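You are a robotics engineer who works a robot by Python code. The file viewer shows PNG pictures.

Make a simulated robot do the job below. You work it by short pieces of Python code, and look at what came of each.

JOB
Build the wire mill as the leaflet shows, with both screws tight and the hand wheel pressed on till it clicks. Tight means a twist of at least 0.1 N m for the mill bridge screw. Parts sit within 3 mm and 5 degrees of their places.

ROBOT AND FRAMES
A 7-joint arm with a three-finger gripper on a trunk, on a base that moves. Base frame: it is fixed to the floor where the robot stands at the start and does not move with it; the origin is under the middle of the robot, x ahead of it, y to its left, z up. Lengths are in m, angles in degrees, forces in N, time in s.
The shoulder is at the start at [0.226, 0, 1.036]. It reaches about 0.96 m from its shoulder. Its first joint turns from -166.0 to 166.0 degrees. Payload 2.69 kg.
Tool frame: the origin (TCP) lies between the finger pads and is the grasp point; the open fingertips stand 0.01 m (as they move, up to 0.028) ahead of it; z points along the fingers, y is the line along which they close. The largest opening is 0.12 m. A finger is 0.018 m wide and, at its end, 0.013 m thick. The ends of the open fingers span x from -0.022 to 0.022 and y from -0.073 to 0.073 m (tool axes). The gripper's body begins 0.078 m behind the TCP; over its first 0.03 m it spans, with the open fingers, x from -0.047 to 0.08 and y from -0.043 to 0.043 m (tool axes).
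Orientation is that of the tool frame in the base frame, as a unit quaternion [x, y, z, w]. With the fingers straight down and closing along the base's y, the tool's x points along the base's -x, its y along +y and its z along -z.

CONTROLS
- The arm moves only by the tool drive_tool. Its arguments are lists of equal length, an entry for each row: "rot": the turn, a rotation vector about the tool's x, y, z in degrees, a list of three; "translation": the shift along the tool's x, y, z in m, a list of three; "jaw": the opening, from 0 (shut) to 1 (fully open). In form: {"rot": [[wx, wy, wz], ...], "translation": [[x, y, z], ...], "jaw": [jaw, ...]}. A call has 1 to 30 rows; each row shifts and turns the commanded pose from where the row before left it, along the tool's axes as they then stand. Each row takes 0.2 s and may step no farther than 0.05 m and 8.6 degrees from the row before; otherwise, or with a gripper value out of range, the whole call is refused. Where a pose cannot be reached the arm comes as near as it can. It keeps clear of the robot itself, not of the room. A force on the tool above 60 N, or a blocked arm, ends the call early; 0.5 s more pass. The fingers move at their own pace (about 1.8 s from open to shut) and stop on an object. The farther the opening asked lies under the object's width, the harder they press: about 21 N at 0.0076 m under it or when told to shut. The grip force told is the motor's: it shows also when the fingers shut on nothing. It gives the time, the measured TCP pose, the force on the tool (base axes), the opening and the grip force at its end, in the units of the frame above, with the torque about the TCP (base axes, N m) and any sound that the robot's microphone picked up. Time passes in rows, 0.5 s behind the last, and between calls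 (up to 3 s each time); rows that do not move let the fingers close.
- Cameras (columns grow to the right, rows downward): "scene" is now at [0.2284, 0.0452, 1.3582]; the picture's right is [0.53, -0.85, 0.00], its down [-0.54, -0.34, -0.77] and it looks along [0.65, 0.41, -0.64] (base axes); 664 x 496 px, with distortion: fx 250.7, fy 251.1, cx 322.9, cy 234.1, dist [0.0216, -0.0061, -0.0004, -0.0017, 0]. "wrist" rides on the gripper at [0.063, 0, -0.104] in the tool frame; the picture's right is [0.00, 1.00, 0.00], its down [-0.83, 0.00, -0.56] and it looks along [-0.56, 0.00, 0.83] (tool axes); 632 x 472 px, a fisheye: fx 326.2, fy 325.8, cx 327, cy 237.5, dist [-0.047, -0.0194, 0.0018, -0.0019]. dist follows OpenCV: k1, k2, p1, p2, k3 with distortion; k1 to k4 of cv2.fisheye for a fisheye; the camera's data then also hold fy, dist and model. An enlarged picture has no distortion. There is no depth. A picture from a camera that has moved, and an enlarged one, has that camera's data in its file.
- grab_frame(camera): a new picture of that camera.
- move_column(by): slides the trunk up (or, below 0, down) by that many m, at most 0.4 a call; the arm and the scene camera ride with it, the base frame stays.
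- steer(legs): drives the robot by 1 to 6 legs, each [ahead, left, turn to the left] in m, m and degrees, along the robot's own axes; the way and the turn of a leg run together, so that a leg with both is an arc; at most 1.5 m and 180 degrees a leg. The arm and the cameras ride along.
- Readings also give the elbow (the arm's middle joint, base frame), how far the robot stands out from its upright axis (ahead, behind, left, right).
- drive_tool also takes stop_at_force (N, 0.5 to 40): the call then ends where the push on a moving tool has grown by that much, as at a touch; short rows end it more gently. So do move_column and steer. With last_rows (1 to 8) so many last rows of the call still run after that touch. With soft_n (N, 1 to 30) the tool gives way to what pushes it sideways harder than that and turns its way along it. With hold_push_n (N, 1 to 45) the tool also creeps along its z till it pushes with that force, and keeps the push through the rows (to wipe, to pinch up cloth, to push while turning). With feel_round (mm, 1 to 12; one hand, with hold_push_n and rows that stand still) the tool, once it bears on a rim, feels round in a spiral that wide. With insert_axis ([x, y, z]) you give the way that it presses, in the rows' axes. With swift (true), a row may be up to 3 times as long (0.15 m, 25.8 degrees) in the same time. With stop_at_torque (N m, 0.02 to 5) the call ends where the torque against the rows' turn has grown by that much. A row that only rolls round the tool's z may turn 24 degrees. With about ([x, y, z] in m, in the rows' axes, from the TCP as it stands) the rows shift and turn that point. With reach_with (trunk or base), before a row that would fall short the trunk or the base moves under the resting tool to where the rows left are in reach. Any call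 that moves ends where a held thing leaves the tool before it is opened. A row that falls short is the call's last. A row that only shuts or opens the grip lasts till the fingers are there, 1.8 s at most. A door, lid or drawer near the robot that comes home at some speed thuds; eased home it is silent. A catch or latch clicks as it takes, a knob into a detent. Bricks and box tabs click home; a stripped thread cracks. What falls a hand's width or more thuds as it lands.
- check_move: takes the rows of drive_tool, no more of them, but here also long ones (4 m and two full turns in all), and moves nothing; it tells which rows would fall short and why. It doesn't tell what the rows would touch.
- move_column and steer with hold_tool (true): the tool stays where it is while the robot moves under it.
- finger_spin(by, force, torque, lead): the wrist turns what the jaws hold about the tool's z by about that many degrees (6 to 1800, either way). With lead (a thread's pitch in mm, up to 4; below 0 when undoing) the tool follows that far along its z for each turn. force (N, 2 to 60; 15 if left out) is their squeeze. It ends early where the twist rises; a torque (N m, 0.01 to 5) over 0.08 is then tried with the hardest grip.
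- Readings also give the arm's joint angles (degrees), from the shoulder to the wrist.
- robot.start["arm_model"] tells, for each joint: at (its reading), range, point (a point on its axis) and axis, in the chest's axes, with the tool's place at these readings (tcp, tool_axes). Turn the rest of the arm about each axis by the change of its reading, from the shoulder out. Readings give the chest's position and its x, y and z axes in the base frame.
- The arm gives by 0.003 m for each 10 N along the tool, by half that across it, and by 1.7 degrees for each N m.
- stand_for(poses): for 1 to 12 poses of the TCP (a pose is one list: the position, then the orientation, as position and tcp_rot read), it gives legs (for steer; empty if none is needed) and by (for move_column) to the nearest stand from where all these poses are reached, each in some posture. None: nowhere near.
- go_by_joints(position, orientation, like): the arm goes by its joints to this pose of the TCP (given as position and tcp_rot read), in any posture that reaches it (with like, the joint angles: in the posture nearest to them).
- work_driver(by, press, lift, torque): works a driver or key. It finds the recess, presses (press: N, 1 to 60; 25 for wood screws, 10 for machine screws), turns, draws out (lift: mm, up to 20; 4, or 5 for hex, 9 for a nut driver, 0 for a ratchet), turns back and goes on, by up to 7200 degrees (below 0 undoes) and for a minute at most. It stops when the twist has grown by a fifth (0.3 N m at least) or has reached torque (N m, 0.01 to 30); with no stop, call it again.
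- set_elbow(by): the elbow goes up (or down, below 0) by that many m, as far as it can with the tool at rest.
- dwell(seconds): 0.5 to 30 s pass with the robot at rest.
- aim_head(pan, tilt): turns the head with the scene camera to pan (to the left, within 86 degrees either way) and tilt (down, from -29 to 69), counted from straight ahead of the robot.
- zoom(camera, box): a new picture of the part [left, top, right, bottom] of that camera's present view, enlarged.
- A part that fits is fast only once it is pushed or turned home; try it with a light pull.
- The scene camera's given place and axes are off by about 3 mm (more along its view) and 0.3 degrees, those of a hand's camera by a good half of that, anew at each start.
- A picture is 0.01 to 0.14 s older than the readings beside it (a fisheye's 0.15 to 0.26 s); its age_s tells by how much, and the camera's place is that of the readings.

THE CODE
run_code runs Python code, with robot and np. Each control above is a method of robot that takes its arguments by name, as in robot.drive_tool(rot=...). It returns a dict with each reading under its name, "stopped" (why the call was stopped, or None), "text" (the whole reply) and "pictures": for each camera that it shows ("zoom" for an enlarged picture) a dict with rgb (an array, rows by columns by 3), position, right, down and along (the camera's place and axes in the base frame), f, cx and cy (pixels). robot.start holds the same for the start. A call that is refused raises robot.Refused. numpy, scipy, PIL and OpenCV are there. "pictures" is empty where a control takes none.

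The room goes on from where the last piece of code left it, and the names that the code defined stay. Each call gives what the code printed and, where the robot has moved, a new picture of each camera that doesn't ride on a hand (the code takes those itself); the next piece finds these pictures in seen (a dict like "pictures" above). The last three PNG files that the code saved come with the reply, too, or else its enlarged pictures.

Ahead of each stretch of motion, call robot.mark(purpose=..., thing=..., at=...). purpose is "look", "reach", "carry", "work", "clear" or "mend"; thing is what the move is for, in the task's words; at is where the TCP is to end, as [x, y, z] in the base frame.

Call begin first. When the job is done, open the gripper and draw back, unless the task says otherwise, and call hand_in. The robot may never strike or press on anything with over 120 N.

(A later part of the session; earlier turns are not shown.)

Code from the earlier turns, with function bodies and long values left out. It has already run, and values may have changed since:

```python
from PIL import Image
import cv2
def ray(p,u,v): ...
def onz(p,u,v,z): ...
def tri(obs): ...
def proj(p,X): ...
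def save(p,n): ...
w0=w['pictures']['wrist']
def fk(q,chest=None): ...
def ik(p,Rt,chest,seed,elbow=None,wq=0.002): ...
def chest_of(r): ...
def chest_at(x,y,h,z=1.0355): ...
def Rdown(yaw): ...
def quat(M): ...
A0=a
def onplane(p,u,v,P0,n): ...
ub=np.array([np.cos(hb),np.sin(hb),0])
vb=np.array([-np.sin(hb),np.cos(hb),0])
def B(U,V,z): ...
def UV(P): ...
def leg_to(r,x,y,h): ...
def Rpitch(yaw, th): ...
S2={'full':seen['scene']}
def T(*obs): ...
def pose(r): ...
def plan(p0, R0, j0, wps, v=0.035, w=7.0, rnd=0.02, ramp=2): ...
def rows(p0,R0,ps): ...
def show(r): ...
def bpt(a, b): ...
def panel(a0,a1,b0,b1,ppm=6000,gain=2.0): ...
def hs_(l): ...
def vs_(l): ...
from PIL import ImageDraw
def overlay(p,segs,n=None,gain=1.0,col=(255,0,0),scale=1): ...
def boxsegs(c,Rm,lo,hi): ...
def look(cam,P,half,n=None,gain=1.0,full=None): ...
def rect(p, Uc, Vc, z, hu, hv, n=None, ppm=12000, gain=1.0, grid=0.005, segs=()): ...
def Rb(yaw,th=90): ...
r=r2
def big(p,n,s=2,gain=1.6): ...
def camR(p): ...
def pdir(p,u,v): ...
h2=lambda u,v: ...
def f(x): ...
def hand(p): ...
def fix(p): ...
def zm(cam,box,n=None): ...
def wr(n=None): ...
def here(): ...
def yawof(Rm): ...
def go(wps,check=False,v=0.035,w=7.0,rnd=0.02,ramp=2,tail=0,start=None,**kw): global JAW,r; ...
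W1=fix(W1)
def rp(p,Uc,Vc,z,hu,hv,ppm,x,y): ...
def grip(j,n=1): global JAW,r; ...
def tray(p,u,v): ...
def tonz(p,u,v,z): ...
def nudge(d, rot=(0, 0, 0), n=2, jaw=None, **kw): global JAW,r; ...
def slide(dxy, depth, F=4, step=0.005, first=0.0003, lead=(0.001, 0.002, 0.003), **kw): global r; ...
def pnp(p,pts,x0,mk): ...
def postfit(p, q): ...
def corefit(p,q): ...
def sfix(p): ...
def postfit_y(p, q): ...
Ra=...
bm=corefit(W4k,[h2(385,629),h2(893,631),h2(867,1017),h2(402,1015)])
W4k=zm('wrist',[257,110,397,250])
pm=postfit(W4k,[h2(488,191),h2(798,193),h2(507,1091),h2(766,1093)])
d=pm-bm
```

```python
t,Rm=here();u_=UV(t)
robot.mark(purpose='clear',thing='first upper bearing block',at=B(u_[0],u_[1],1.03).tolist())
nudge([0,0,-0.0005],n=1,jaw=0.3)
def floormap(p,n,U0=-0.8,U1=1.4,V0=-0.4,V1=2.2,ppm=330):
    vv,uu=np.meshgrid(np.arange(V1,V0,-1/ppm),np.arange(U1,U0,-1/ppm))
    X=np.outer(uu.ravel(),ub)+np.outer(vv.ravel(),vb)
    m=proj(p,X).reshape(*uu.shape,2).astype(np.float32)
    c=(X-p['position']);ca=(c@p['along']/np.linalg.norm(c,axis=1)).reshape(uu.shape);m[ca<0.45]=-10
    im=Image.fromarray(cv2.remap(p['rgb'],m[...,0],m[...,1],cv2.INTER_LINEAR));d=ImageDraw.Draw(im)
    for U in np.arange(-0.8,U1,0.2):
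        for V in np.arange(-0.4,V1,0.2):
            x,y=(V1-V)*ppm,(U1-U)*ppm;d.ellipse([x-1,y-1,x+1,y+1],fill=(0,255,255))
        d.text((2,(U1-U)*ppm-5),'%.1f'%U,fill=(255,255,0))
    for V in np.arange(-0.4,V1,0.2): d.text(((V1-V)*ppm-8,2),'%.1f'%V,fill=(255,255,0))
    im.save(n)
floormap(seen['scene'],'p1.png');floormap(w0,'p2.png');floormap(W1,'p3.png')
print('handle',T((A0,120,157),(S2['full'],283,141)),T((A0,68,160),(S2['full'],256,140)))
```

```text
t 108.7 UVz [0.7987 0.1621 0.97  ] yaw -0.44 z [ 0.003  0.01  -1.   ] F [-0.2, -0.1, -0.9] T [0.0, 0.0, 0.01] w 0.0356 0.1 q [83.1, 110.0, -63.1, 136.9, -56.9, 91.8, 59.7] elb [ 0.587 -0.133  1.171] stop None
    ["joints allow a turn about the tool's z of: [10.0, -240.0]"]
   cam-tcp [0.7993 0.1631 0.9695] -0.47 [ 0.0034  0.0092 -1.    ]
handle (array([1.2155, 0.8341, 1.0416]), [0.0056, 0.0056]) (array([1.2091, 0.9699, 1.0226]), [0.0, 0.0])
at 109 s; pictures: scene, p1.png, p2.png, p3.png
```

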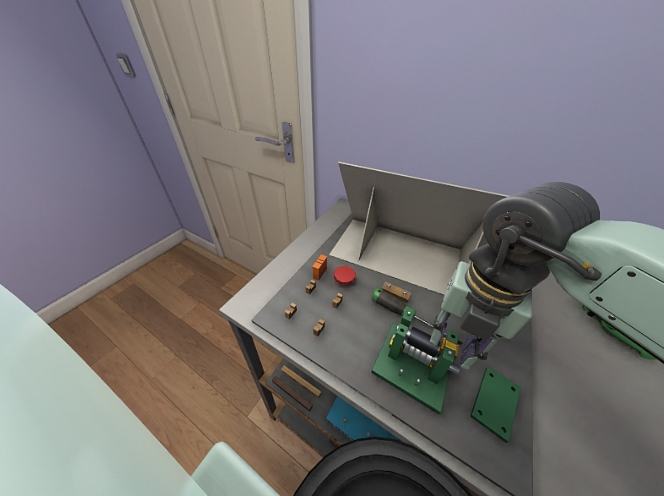

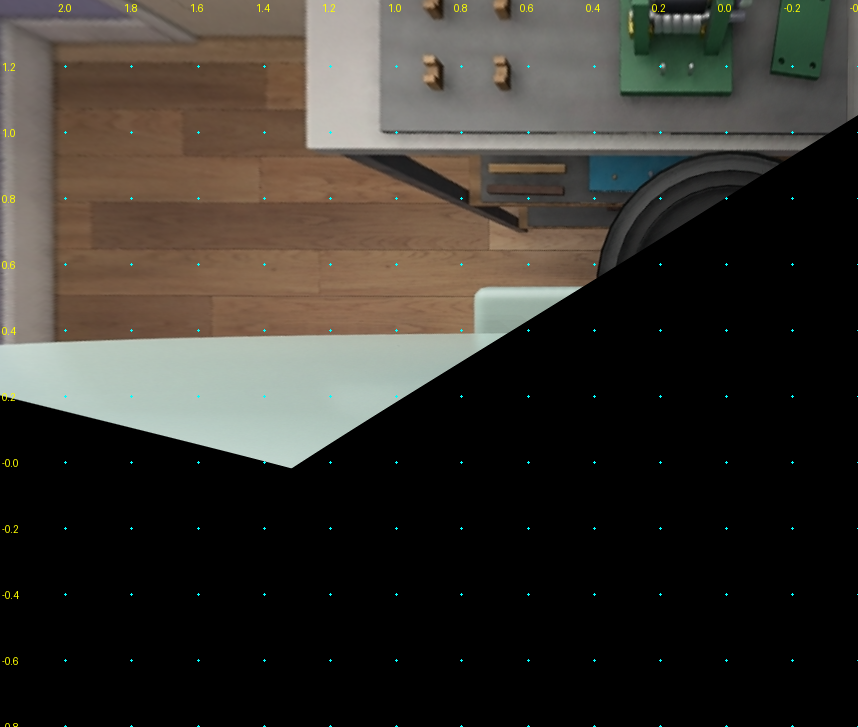

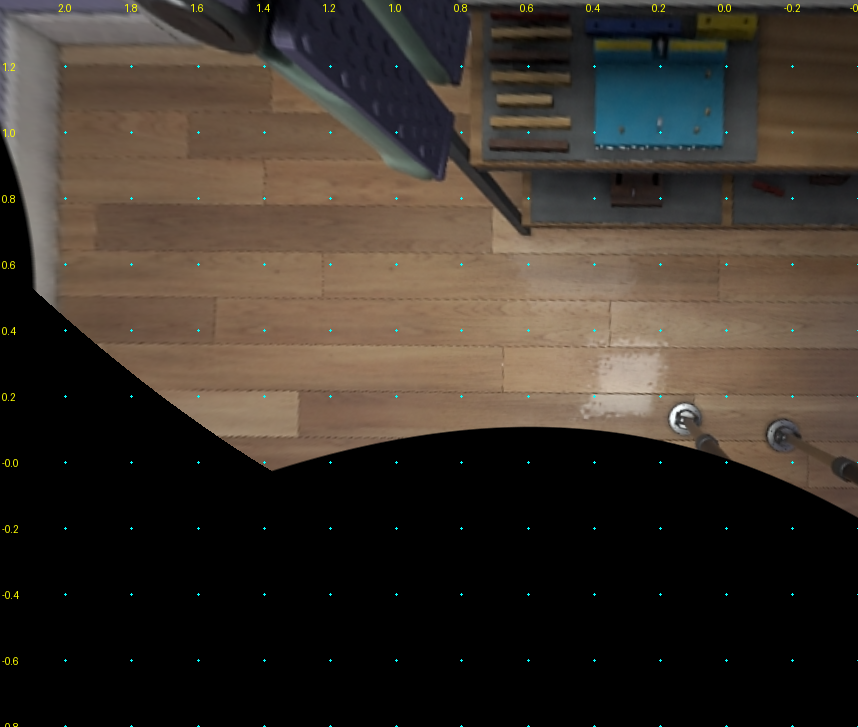

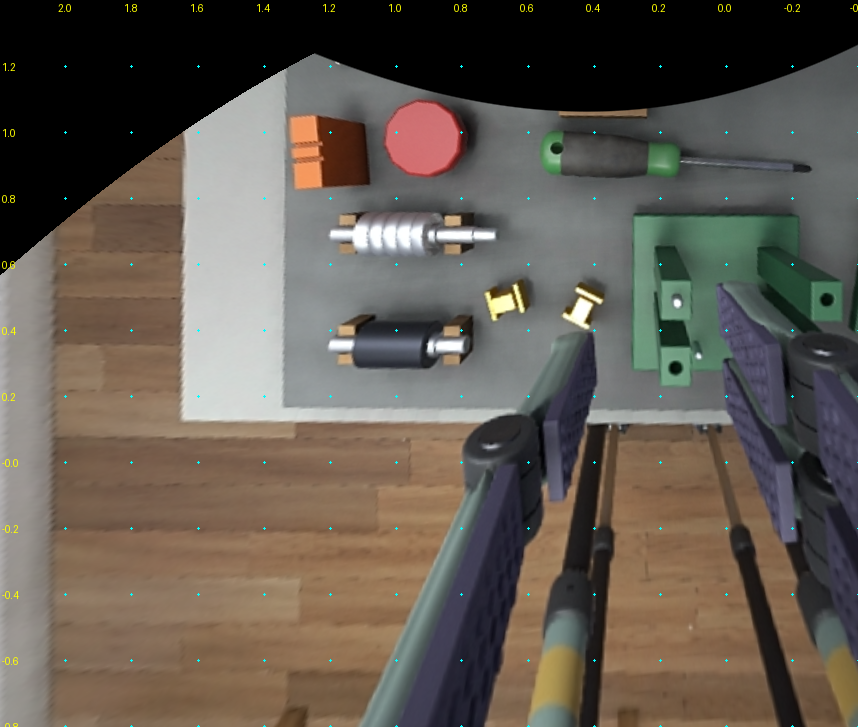

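```python
import itertools
def corners(lo,hi): return np.array(list(itertools.product(*zip(lo,hi))))
ang=np.linspace(0,2*np.pi,16,endpoint=False)
GP={'fing':corners([-.023,-.03,-.02],[.023,.03,.028]),'knuck':corners([-.025,-.042,-.04],[.025,.042,-.012]),'body':corners([-.028,-.043,-.127],[.028,.043,-.078]),
'back':corners([-.047,-.018,-.12],[-.026,.018,-.078]),'cam':np.array([[x,y,z] for y in(-.018,.018) for x,z in((.076,-.095),(.09,-.116),(.075,-.135),(.05,-.112))]),
'flange':np.array([[.042*np.cos(a),.042*np.sin(a),z] for a in ang for z in(-.127,-.17)]),'wrist':np.array([[.06*np.cos(a),.06*np.sin(a),z] for a in ang for z in(-.2,-.27)])}
b0=B(1.1714,0.3714,0.854);b1=B(1.158,0.5065,0.854);bt_=B(1.003,0.495,1.116)
bn=np.cross(b1-b0,bt_-b1);bn/=np.linalg.norm(bn);bn*=np.sign(bn[2])
def clear(p,Rm):
    o={}
    for k,X in GP.items():
        Y=X@Rm.T+p;o[k]=(round(1000*(1.262-(Y@ub).max()),0),round(1000*((Y-b0)@bn).min(),0))
    return o
K4=B(1.2256,0.405,0.863)
for al in (8,10,12,14,16):
    Rg=Rb(166,90+al);p=K4-Rg[:,2]*0.0245
    print(al,UV(p),clear(p,Rg))
Rg=Rb(166,102);p=K4-Rg[:,2]*0.0245
def segd(a,b,c,d):
    t=np.linspace(0,1,40)[:,None];return np.linalg.norm((a+(b-a)*t)[:,None]-(c+(d-c)*t)[None],axis=2).min()
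for (U,V,h) in ((0.80,1.22,-60),(0.74,1.17,-55),(0.84,1.2,-65)):
    bb=B(U,V,0);chn=chest_at(bb[0],bb[1],h+9.5)
    for ez in (1.22,1.16,1.08):
        q,e,er,pts=ik(p,Rg,chn,np.array([30,110,-60,60,-60,90,140.]),elbow=ez)
        print(U,V,h,q.round(0),round(e,4),UV(pts[3]),'corner',round(min(segd(pts[3],pts[5],bt_,b1),segd(pts[3],pts[5],bt_,B(1.045,0.08,1.116))),3))
```

```text
8 [1.2223 0.4058 0.8873] {'fing': (np.float64(7.0), np.float64(24.0)), 'knuck': (np.float64(7.0), np.float64(34.0)), 'body': (np.float64(13.0), np.float64(57.0)), 'back': (np.float64(1.0), np.float64(112.0)), 'cam': (np.float64(99.0), np.float64(25.0)), 'flange': (np.float64(16.0), np.float64(75.0)), 'wrist': (np.float64(8.0), np.float64(87.0))}
10 [1.2215 0.406  0.8871] {'fing': (np.float64(7.0), np.float64(24.0)), 'knuck': (np.float64(9.0), np.float64(33.0)), 'body': (np.float64(17.0), np.float64(54.0)), 'back': (np.float64(4.0), np.float64(109.0)), 'cam': (np.float64(103.0), np.float64(20.0)), 'flange': (np.float64(21.0), np.float64(70.0)), 'wrist': (np.float64(16.0), np.float64(79.0))}
12 [1.2207 0.4062 0.887 ] {'fing': (np.float64(7.0), np.float64(23.0)), 'knuck': (np.float64(10.0), np.float64(31.0)), 'body': (np.float64(20.0), np.float64(50.0)), 'back': (np.float64(8.0), np.float64(106.0)), 'cam': (np.float64(107.0), np.float64(14.0)), 'flange': (np.float64(26.0), np.float64(64.0)), 'wrist': (np.float64(24.0), np.float64(72.0))}
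14 [1.2198 0.4064 0.8868] {'fing': (np.float64(7.0), np.float64(23.0)), 'knuck': (np.float64(11.0), np.float64(30.0)), 'body': (np.float64(24.0), np.float64(47.0)), 'back': (np.float64(12.0), np.float64(103.0)), 'cam': (np.float64(111.0), np.float64(9.0)), 'flange': (np.float64(32.0), np.float64(59.0)), 'wrist': (np.float64(31.0), np.float64(64.0))}
16 [1.219  0.4066 0.8866] {'fing': (np.float64(7.0), np.float64(23.0)), 'knuck': (np.float64(13.0), np.float64(28.0)), 'body': (np.float64(27.0), np.float64(43.0)), 'back': (np.float64(16.0), np.float64(100.0)), 'cam': (np.float64(115.0), np.float64(3.0)), 'flange': (np.float64(37.0), np.float64(54.0)), 'wrist': (np.float64(39.0), np.float64(56.0))}
0.8 1.22 -60 [  23.  122. -145.   58.  -22.   63.  138.] 0.0001 [0.9734 0.7081 1.2   ] corner 0.103
0.8 1.22 -60 [  32.  112. -117.   58.  -51.   71.  150.] 0.0 [0.9302 0.6835 1.1547] corner 0.075
0.8 1.22 -60 [ 36.  97. -88.  58. -81.  85. 156.] 0.0 [0.912  0.6656 1.0799] corner 0.05
0.74 1.17 -55 [  28.  123. -138.   64.  -30.   61.  148.] 0.0 [0.9328 0.6731 1.2071] corner 0.084
0.74 1.17 -55 [  36.  112. -113.   64.  -56.   70.  159.] 0.0 [0.8943 0.6451 1.1563] corner 0.052
0.74 1.17 -55 [ 39.  97. -87.  64. -82.  84. 164.] 0.0 [0.8797 0.6263 1.0801] corner 0.028
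0.84 1.2 -65 [  29.  123. -130.   70.  -36.   61.  147.] 0.0 [0.941  0.6792 1.211 ] corner 0.089
0.84 1.2 -65 [  36.  112. -109.   70.  -58.   70.  156.] 0.0 [0.9039 0.6563 1.1571] corner 0.059
0.84 1.2 -65 [ 38.  97. -87.  70. -81.  84. 162.] 0.0 [0.8895 0.6394 1.0801] corner 0.035
at 109 s; pictures: none, as the robot has not moved
```

```python
U,V,h=0.86,1.245,-60
bb=B(U,V,0);chn=chest_at(bb[0],bb[1],h+9.5)
for pp in (p,p-Rg[:,2]*0.11):
  for ez in (1.22,1.16,1.08):
    q,e,er,pts=ik(pp,Rg,chn,np.array([30,110,-60,60,-60,90,140.]),elbow=ez)
    print(q.round(0),round(e,4),UV(pts[3]),'corner',round(min(segd(pts[3],pts[5],bt_,b1),segd(pts[3],pts[5],bt_,B(1.045,0.08,1.116))),3))
t,Rm=here();u_=UV(t)
go([(B(u_[0],u_[1],1.02),Rm,0.3),(B(0.815,0.18,1.07),Rb(-5),0.3)],v=0.035)
G=sfix(look('scene',B(0.80,0.2,0.92),60,'p2.png',gain=1.3))
```

```text
[  28.  121. -147.   57.  -20.   64.  132.] 0.0001 [1.0056 0.7283 1.1985] corner 0.115
[  37.  112. -118.   57.  -49.   71.  143.] 0.0 [0.9602 0.7081 1.1543] corner 0.09
[ 41.  97. -88.  57. -79.  85. 150.] 0.0 [0.94   0.6921 1.0798] corner 0.066
[  37.  122. -122.   52.  -38.   79.  138.] 0.0 [0.9644 0.7332 1.2107] corner 0.137
[ 41. 110. -95.  52. -64.  89. 146.] 0.0 [0.9413 0.7107 1.1579] corner 0.111
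[ 38.  95. -63.  52. -97. 104. 149.] 0.0 [0.9534 0.6915 1.0833] corner 0.088
t 110.4 UVz [0.8159 0.18   1.0693] yaw -4.8 z [-0.002  0.002 -1.   ] F [-0.5, 0.1, -1.0] T [-0.01, -0.03, 0.01] w 0.0356 0.1 q [77.0, 115.9, -53.9, 123.5, -47.7, 101.7, 64.4] elb [ 0.618 -0.104  1.21 ] stop None
    ["joints allow a turn about the tool's z of: [0.0, -240.0]"]
   cam-tcp [0.8155 0.1799 1.0702] err mm [ 0.463  -0.078   0.1522] rot err [0.02 0.2  0.02]
at 110 s; pictures: scene, p2.png
```

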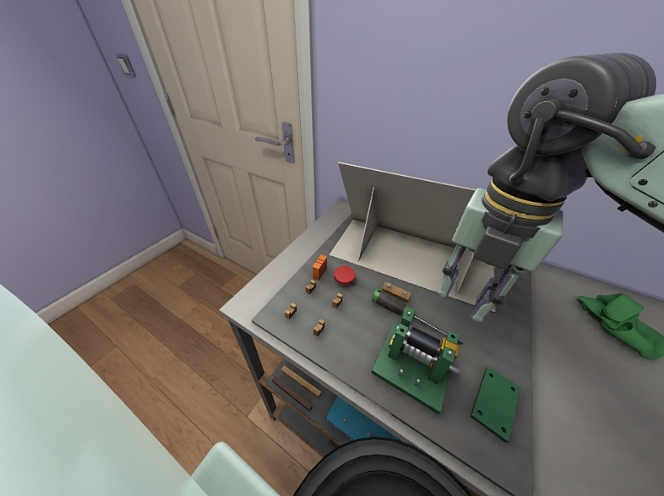

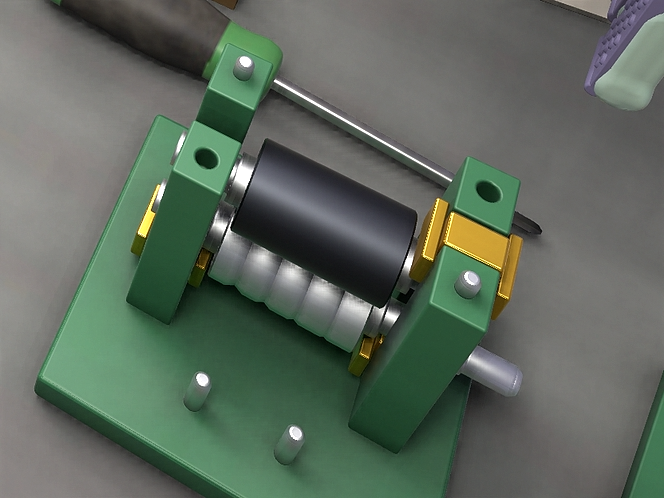

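```python
def legs_to(r,stops):
    cur={'robot x, y, heading':list(r['robot x, y, heading'])};L=[]
    for U,V,h in stops:
        b_=B(U,V,0);L.append(leg_to(cur,b_[0],b_[1],h+9.5));cur={'robot x, y, heading':[b_[0],b_[1],h+9.5]}
    return L
L=legs_to(r,[(0.28,0.78,0),(0.855,1.245,-60)]);print(L)
robot.mark(purpose='reach',thing='second upper bearing block',at=B(1.2205,0.406,0.888).tolist())
r=robot.steer(legs=L);show(r);x,y,h=r['robot x, y, heading'];print(UV([x,y,0]),h-9.5)
W9=wr('p1.png')
```

```text
[[-0.010636593436548887, 0.5851909172805736, -0.09999999999999964], [0.27799388656412855, 0.7227776481534777, -60.0]]
t 121.6 UVz [1.1064 0.786  1.0702] yaw -65.96 z [-0.003  0.004 -1.   ] F [0.4, 0.5, 0.1] T [-0.01, -0.01, -0.04] w 0.0356 0.0 q [72.9, 110.8, -52.1, 123.4, -50.1, 106.5, 68.6] elb [0.765 0.795 1.184] stop None
    ['cut short: leg 2']
[0.865  1.2504 0.    ] -60.8
at 122 s; pictures: scene, p1.png
```

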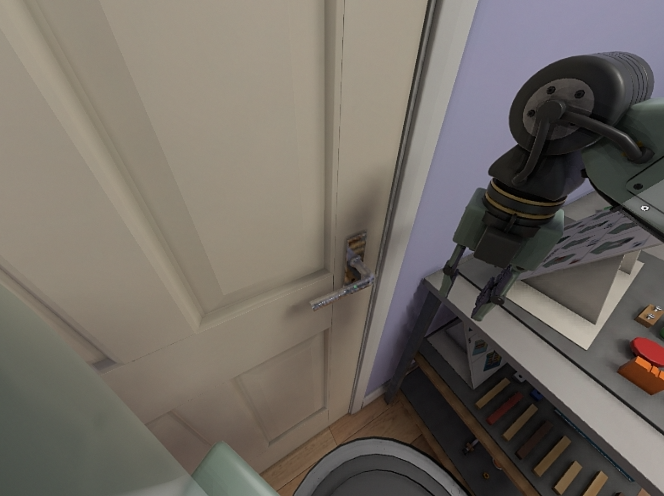

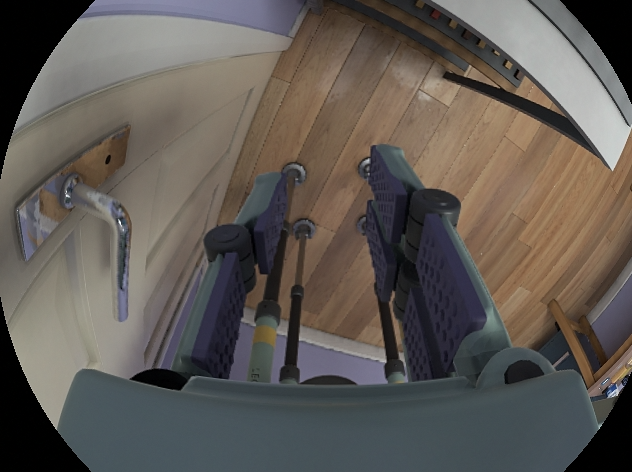

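```python
print(r['text'])
Rg=Rb(166,102.5);pg=K4-Rg[:,2]*0.0255
wps=[(B(1.14,0.66,1.06),Rb(-130,93),0.28),(B(1.175,0.55,1.02),Rb(-180,100),0.28),(B(1.195,0.43,1.0),Rg,0.28),(pg-Rg[:,2]*0.07,Rg,0.28)]
ps=go(wps,check=True,v=0.03,w=8,rnd=0.012)
q=np.array(r['joint angles']);chn=chest_of(r)
for p_,R_,j in ps:
    c=clear(p_,R_);q,e,er,pts=ik(p_,R_,chn,q,wq=0.01)
    print(UV(p_),min(v[0] for v in c.values()),min(v[1] for v in c.values()),q.round(0),UV(pts[3]).round(2),round(min(segd(pts[3],pts[5],bt_,b1),segd(pts[3],pts[5],bt_,B(1.045,0.08,1.116))),3))
```

```text
time_s: 121.6
position: [0.9615, 0.9578, 1.0702]
tcp_rot: [0.881, -0.473, -0.002, -0.001]
contact_force: [0.4, 0.5, 0.1]
torque: [-0.01, -0.01, -0.04]
grip_width: 0.0356
grasp_force: 0.0
joint angles: [72.9, 110.8, -52.1, 123.4, -50.1, 106.5, 68.6]
elbow: [0.6237, 0.9106, 1.1839]
trunk travel left (down, up): [-0.611, 0.002]
robot x, y, heading: [0.6468, 1.376, -51.3]
stands out: [0.611, 0.306, 0.306, 0.373]
chest position: [0.7272, 1.2776, 1.0344]
chest axes: [[0.6222, -0.7829, 0.0], [0.7829, 0.6222, -0.0007], [0.0005, 0.0004, 1.0]]
head pan, tilt: [32.0, 39.5]
cut short: leg 2
23 every row is in reach
[1.1078 0.7807 1.0693] 94.0 46.0 [ 73. 111. -53. 123. -51. 106.  70.] [0.77 0.8  1.18] 0.326
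[1.1105 0.7707 1.0685] 92.0 48.0 [ 73. 112. -55. 121. -51. 105.  73.] [0.77 0.8  1.19] 0.321
[1.1145 0.7557 1.0674] 89.0 52.0 [ 74. 114. -57. 119. -52. 104.  78.] [0.77 0.8  1.2 ] 0.313
[1.1185 0.7407 1.0662] 85.0 53.0 [ 73. 115. -60. 117. -52. 102.  83.] [0.78 0.8  1.2 ] 0.304
[1.1225 0.7257 1.0651] 82.0 52.0 [ 73. 116. -62. 114. -52. 101.  87.] [0.78 0.8  1.21] 0.296
[1.1265 0.7107 1.0639] 79.0 52.0 [ 72. 118. -65. 112. -53. 100.  92.] [0.79 0.8  1.22] 0.287
[1.1305 0.6958 1.0628] 75.0 53.0 [ 72. 119. -67. 109. -53.  98.  98.] [0.79 0.8  1.22] 0.278
[1.1345 0.6808 1.0616] 73.0 54.0 [ 71. 120. -70. 107. -52.  97. 103.] [0.8  0.8  1.23] 0.269
[1.1385 0.6657 1.0602] 70.0 56.0 [ 70. 121. -73. 104. -52.  96. 108.] [0.81 0.8  1.23] 0.261
[1.1433 0.6498 1.0562] 68.0 57.0 [ 68. 122. -75. 101. -52.  94. 113.] [0.81 0.8  1.23] 0.249
[1.1486 0.6331 1.0502] 68.0 59.0 [ 67. 122. -78.  99. -52.  93. 118.] [0.82 0.79 1.23] 0.236
[1.1539 0.6164 1.0442] 66.0 61.0 [ 66. 122. -80.  97. -52.  91. 124.] [0.82 0.79 1.23] 0.224
[1.1592 0.5998 1.0381] 62.0 64.0 [ 64. 122. -83.  94. -52.  89. 129.] [0.83 0.79 1.23] 0.212
[1.1645 0.5831 1.032 ] 59.0 63.0 [ 63. 122. -85.  92. -53.  87. 135.] [0.84 0.78 1.23] 0.2
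[1.1698 0.5664 1.026 ] 56.0 62.0 [ 61. 122. -88.  90. -53.  85. 141.] [0.84 0.78 1.23] 0.19
[1.175  0.5478 1.0201] 54.0 59.0 [ 60. 122. -90.  87. -53.  83. 146.] [0.85 0.77 1.22] 0.179
[1.1797 0.5216 1.0153] 49.0 56.0 [ 57. 120. -92.  82. -54.  83. 147.] [0.86 0.76 1.22] 0.165
[1.1844 0.4937 1.0106] 45.0 54.0 [ 53. 119. -95.  75. -55.  83. 147.] [0.88 0.75 1.21] 0.151
[1.189  0.4658 1.006 ] 40.0 52.0 [ 49. 117. -97.  69. -56.  84. 147.] [0.9  0.74 1.2 ] 0.139
[1.1938 0.4389 1.    ] 34.0 51.0 [ 45. 115. -99.  61. -57.  85. 147.] [0.92 0.73 1.18] 0.127
[1.1994 0.4218 0.9816] 28.0 44.0 [  43.  113. -100.   57.  -58.   84.  146.] [0.93 0.72 1.17] 0.112
[1.2035 0.4139 0.9647] 24.0 39.0 [  41.  111. -101.   55.  -59.   83.  146.] [0.94 0.72 1.16] 0.103
[1.2055 0.41   0.9562] 22.0 36.0 [  40.  111. -102.   54.  -59.   83.  145.] [0.94 0.71 1.15] 0.098
at 122 s; pictures: scene
```

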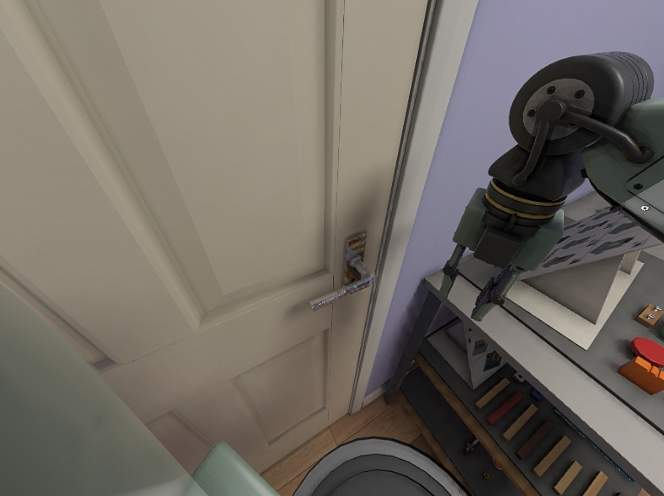

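```python
go(wps[:3],v=0.03,w=8,rnd=0.012)
W9=wr('p1.png')
W9k=look('wrist',K4,70,full=W9)
rect(W9k,1.222,0.405,0.873,0.04,0.04,'p2.png',ppm=10000,gain=1.5)
```

```text
t 126.3 UVz [1.1954 0.4303 0.9995] yaw 165.96 z [ 0.217 -0.01  -0.976] F [0.2, 0.4, -0.3] T [0.02, 0.0, 0.02] w 0.0341 0.1 q [44.2, 109.4, -89.5, 58.6, -66.7, 89.8, 149.6] elb [0.922 0.716 1.155] stop None
    ["joints allow a turn about the tool's z of: [20.0, -320.0]"]
   cam-tcp [1.1933 0.4322 0.9982] err mm [-1.7237  2.2005 -1.8188] rot err [ 0.33 -0.04  0.02]
at 126 s; pictures: scene, p1.png, p2.png
```

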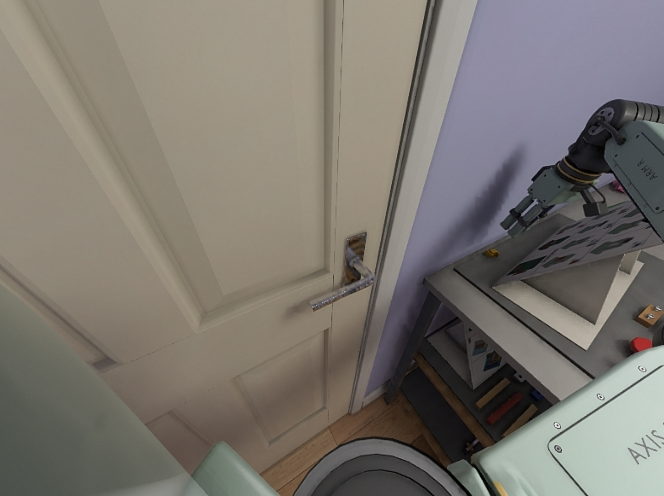

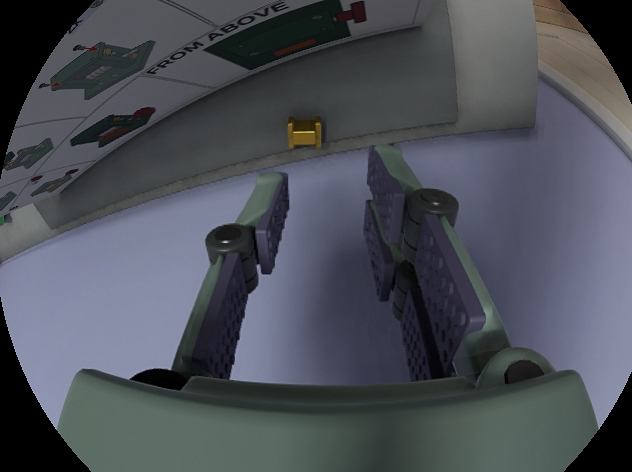

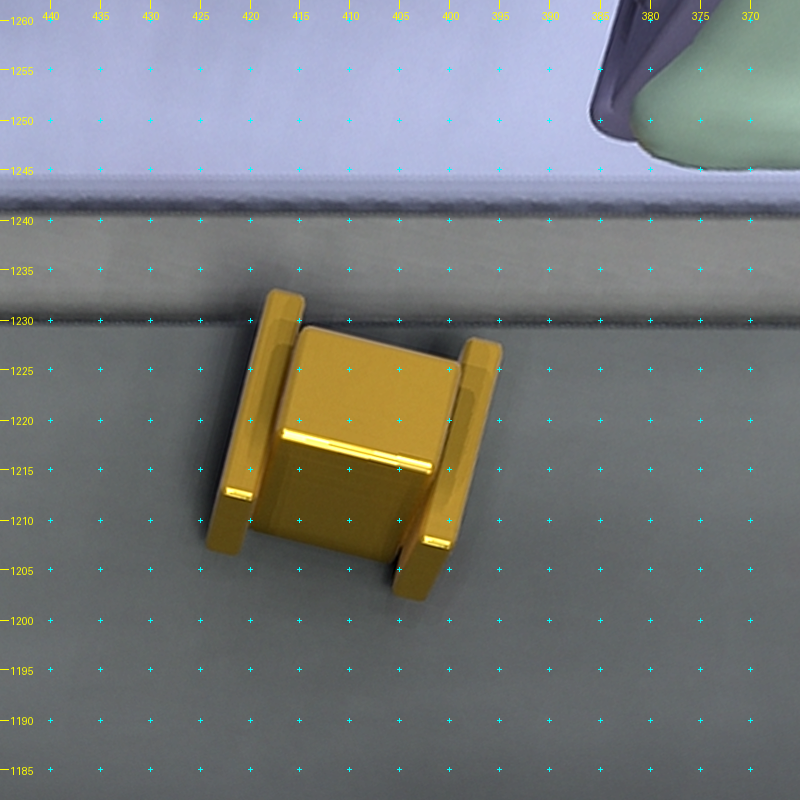

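```python
r=robot.set_elbow(by=0.05);show(r)
K4=B(1.222,0.408,0.863);Rg=Rb(166.6,102.5);pg=K4-Rg[:,2]*0.0255+Rg[:,0]*0.001
go([(pg-Rg[:,2]*0.085,Rg,0.27),(pg-Rg[:,2]*0.035,Rg,0.27)],v=0.02,rnd=0.005)
q=np.array(r['joint angles']);a_,b_,pts=fk(q,chest_of(r));print('corner',min(segd(pts[3],pts[5],bt_,b1),segd(pts[3],pts[5],bt_,B(1.045,0.08,1.116))))
W9=wr()
W9k=look('wrist',K4,70,full=W9)
rect(W9k,1.222,0.405,0.873,0.04,0.04,'p2.png',ppm=10000,gain=1.5)
G=zm('scene',[470,130,664,300]);big(G,'p1.png',gain=1.4)
```

```text
t 127.2 UVz [1.1959 0.4309 1.0003] yaw 165.99 z [ 0.216 -0.014 -0.976] F [0.4, -0.7, -0.1] T [0.0, 0.01, -0.01] w 0.0341 0.0 q [42.5, 119.3, -108.1, 58.5, -48.5, 81.3, 144.2] elb [0.934 0.732 1.2  ] stop None
t 129.1 UVz [1.2101 0.4089 0.9212] yaw 166.6 z [ 0.214 -0.017 -0.977] F [0.2, -0.4, -0.2] T [0.0, -0.03, 0.0] w 0.032 0.1 q [39.8, 111.5, -109.3, 56.7, -54.4, 76.6, 143.8] elb [0.945 0.712 1.157] stop None
    ["joints allow a turn about the tool's z of: [30.0, -320.0]"]
   cam-tcp [1.2076 0.4107 0.9219] err mm [-0.6989 -0.5729  0.0371] rot err [-0.22  0.13 -0.03]
corner 0.0906747275892871
at 129 s; pictures: scene, p2.png, p1.png
```

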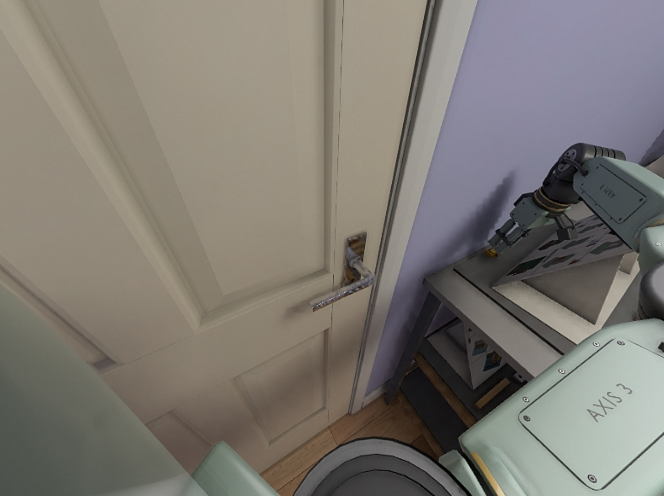

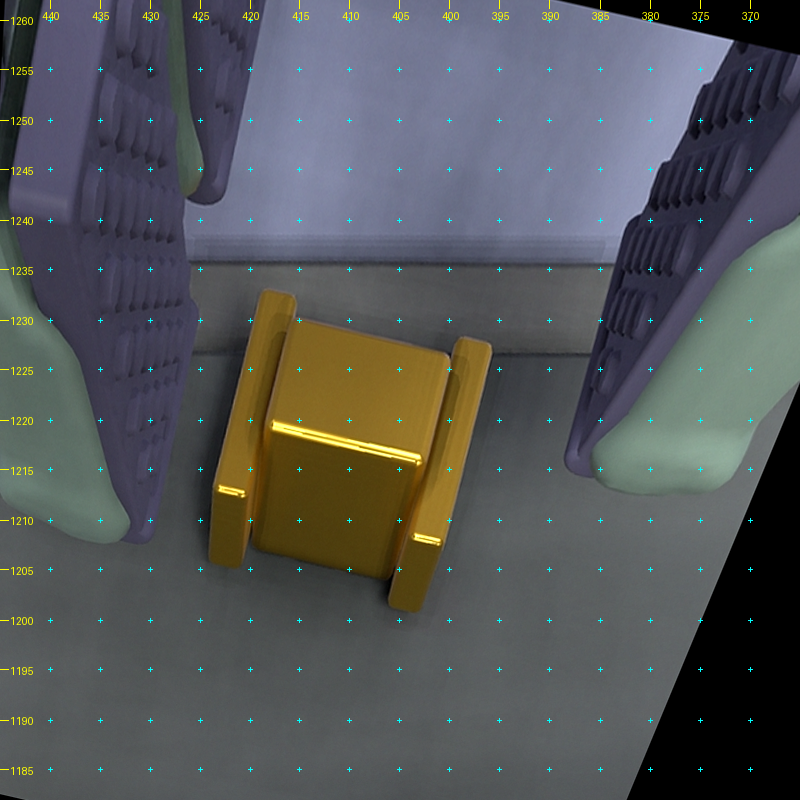

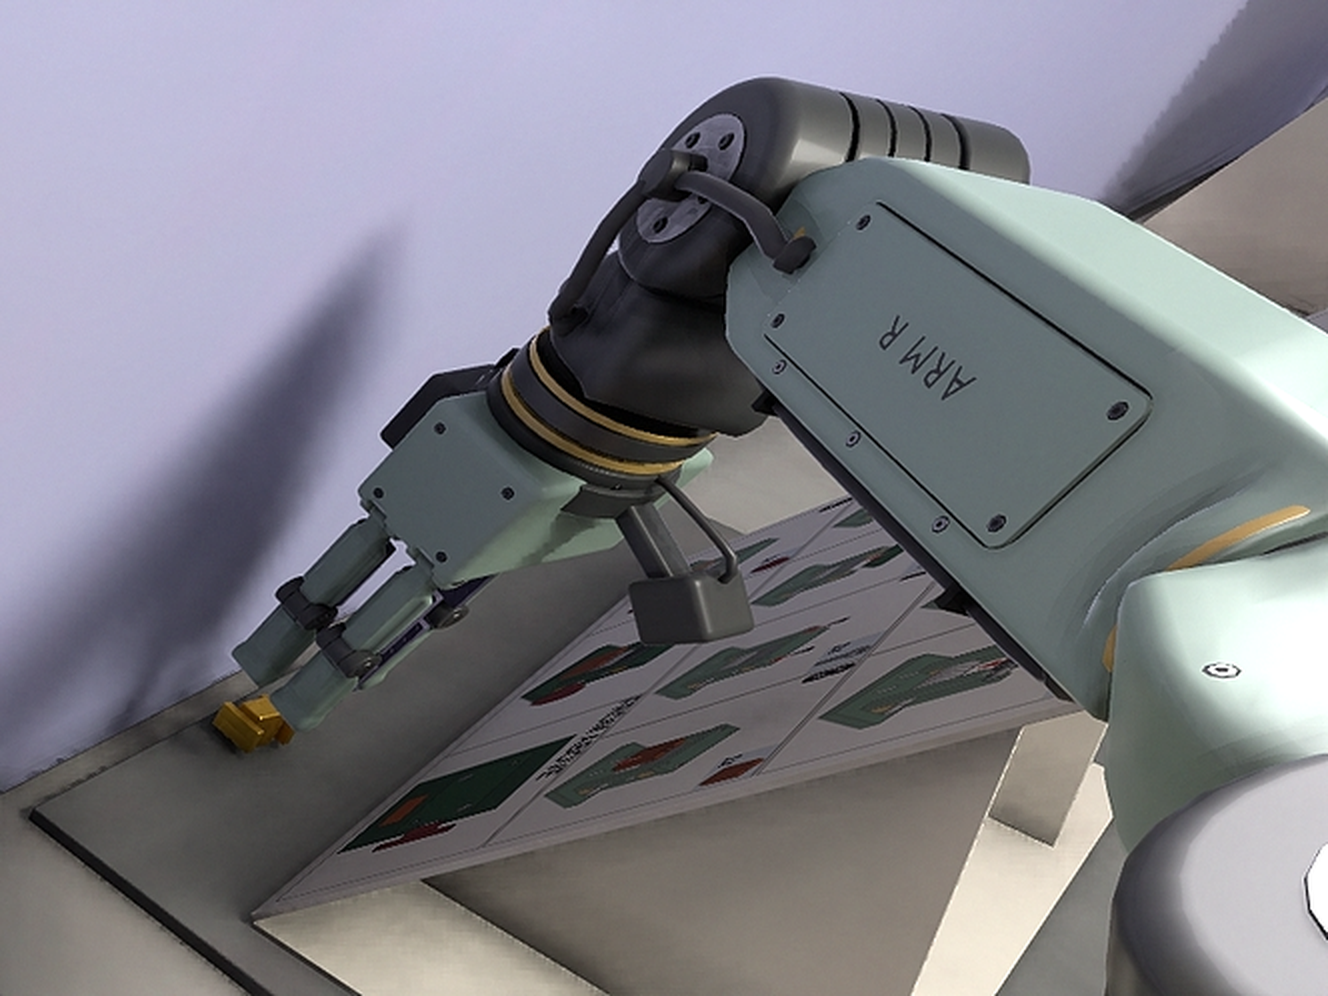

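```python
K4=B(1.223,0.409,0.8625);pg=K4-Rg[:,2]*0.0255+Rg[:,0]*0.0005
go([(pg-Rg[:,2]*0.024,Rg,0.27),(pg,Rg,0.27)],v=0.01,rnd=0.003,ramp=1,stop_at_force=3)
if not r['stopped']:
    grip(0.0)
W3k=zm('wrist',[267,130,387,250]);big(W3k,'p2.png',gain=1.5)
G=zm('scene',[470,130,664,300]);big(G,'p1.png',gain=1.4)
```

```text
t 131.0 UVz [1.2201 0.4101 0.8877] yaw 166.44 z [ 0.217 -0.012 -0.976] F [0.3, 0.5, 0.4] T [0.02, 0.0, -0.02] w 0.032 0.1 q [38.7, 108.7, -110.5, 56.9, -55.5, 74.0, 144.4] elb [0.948 0.704 1.137] stop None
    ["joints allow a turn about the tool's z of: [30.0, -320.0]"]
   cam-tcp [1.2173 0.4101 0.887 ] err mm [ 0.1769 -0.3003 -0.2697] rot err [ 0.33  0.01 -0.05]
t 131.7 UVz [1.2201 0.4102 0.8876] yaw 166.44 z [ 0.217 -0.012 -0.976] F [-0.9, 0.1, 0.2] T [-0.01, 0.01, -0.02] w 0.0255 20.6 q [38.7, 108.7, -110.5, 56.9, -55.5, 74.0, 144.4] elb [0.948 0.704 1.137] stop None
    ['mean force: [-0.41, 0.19, 0.07]', "joints allow a turn about the tool's z of: [30.0, -320.0]"]
at 132 s; pictures: scene, p2.png, p1.png
```

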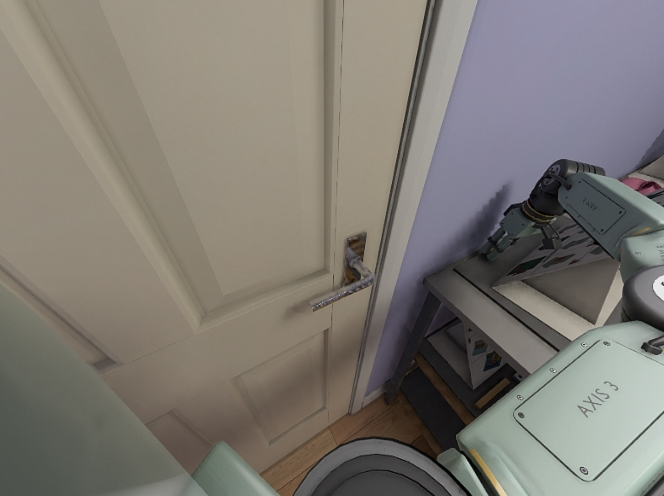

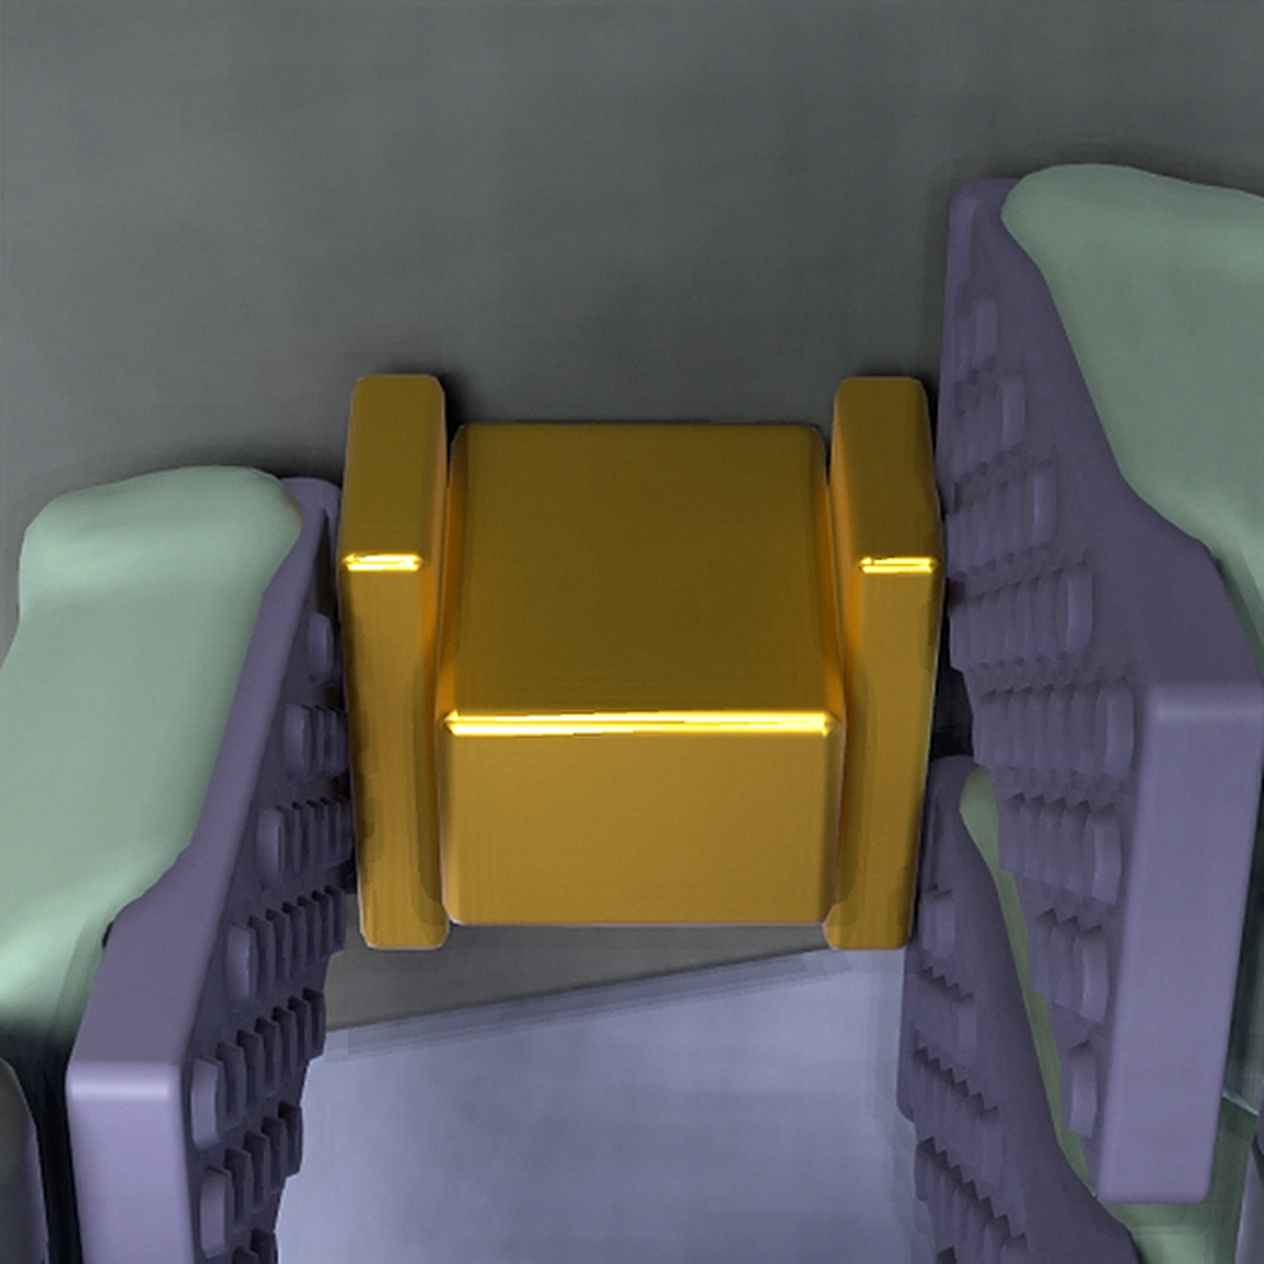

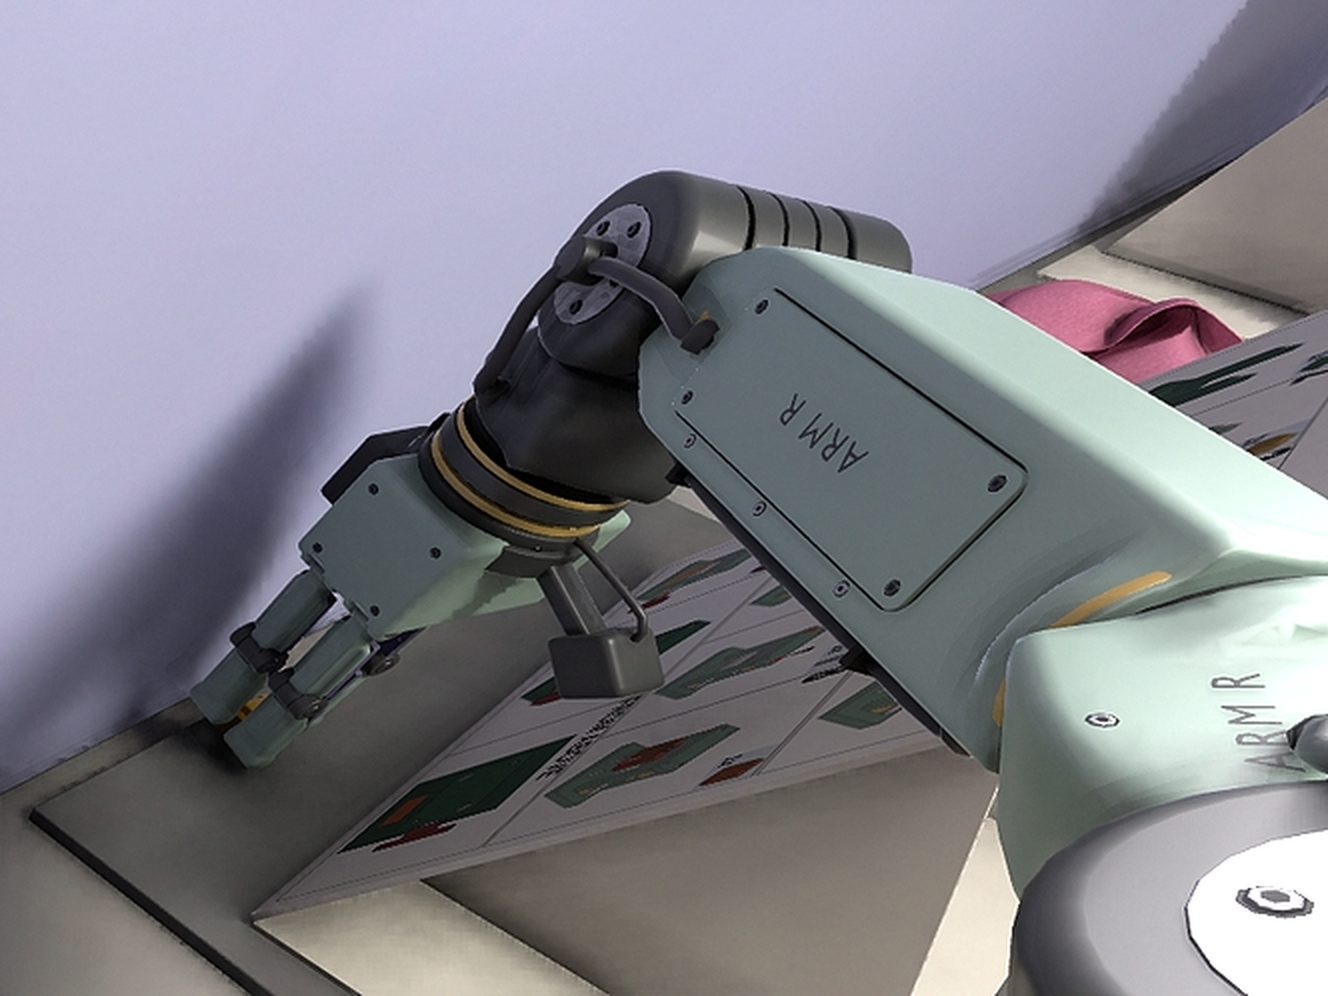

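```python
t,Rm=here()
robot.mark(purpose='carry',thing='second upper bearing block',at=B(0.795,0.24,0.972).tolist())
wps=[(t-Rm[:,2]*0.11,Rm,0),(B(1.185,0.46,1.02),Rm,0),(B(1.17,0.56,1.04),Rb(-178,102.5),0),(B(1.135,0.67,1.06),Rb(-125,102.5),0),(B(1.12,0.745,1.065),Rb(-62,102.5),0)]
ps=go(wps,check=True,v=0.025,w=8,rnd=0.012,ramp=3)
print([(min(v[0] for v in clear(p_,R_).values()),min(v[1] for v in clear(p_,R_).values())) for p_,R_,j in ps])
go(wps,v=0.025,w=8,rnd=0.012,ramp=3)
```

```text
29 every row is in reach
[(np.float64(11.0), np.float64(12.0)), (np.float64(14.0), np.float64(16.0)), (np.float64(17.0), np.float64(22.0)), (np.float64(23.0), np.float64(30.0)), (np.float64(28.0), np.float64(38.0)), (np.float64(33.0), np.float64(45.0)), (np.float64(37.0), np.float64(50.0)), (np.float64(41.0), np.float64(53.0)), (np.float64(46.0), np.float64(55.0)), (np.float64(51.0), np.float64(56.0)), (np.float64(57.0), np.float64(57.0)), (np.float64(61.0), np.float64(59.0)), (np.float64(63.0), np.float64(59.0)), (np.float64(65.0), np.float64(57.0)), (np.float64(67.0), np.float64(56.0)), (np.float64(70.0), np.float64(57.0)), (np.float64(72.0), np.float64(60.0)), (np.float64(75.0), np.float64(58.0)), (np.float64(78.0), np.float64(55.0)), (np.float64(81.0), np.float64(53.0)), (np.float64(83.0), np.float64(53.0)), (np.float64(83.0), np.float64(52.0)), (np.float64(79.0), np.float64(53.0)), (np.float64(75.0), np.float64(54.0)), (np.float64(69.0), np.float64(55.0)), (np.float64(63.0), np.float64(55.0)), (np.float64(59.0), np.float64(53.0)), (np.float64(56.0), np.float64(51.0)), (np.float64(55.0), np.float64(51.0))]
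t 137.9 UVz [1.1205 0.7448 1.0647] yaw -62.16 z [-0.124  0.166 -0.978] F [0.6, 0.0, -0.1] T [0.01, 0.0, 0.0] w 0.0255 20.2 q [64.0, 109.5, -61.8, 110.5, -49.5, 113.6, 61.1] elb [0.81  0.76  1.171] stop None
    ["joints allow a turn about the tool's z of: [40.0, -230.0]"]
   cam-tcp [1.1202 0.7436 1.064 ] err mm [ 0.1671 -1.3972 -1.0056] rot err [-0.31 -0.46 -0.16]
at 138 s; pictures: scene
```

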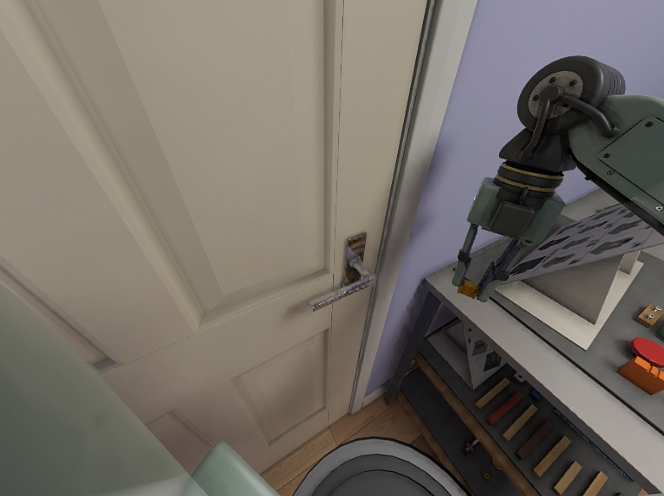

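```python
L=legs_to(r,[(0.23,0.82,0),(0.21,0.24,0)]);print(L)
r=robot.steer(legs=L);show(r);x,y,h=r['robot x, y, heading'];print(UV([x,y,0]),h-9.5)
W9=wr('p1.png')
```

```text
[[-0.3457875795400759, -0.7259757052309569, 60.8], [-0.020000000000000052, -0.5800000000000002, 0.0]]
t 148.6 UVz [0.7739 0.2149 1.0648] yaw -0.95 z [-0.205 -0.027 -0.978] F [-0.5, -0.1, 0.3] T [0.02, -0.04, 0.01] w 0.0255 20.8 q [64.0, 109.5, -61.8, 110.5, -49.5, 113.6, 61.2] elb [ 0.612 -0.051  1.172] stop None
    ['cut short: leg 1']
[0.2115 0.2316 0.    ] 0.40000000000000036
at 149 s; pictures: scene, p1.png
```

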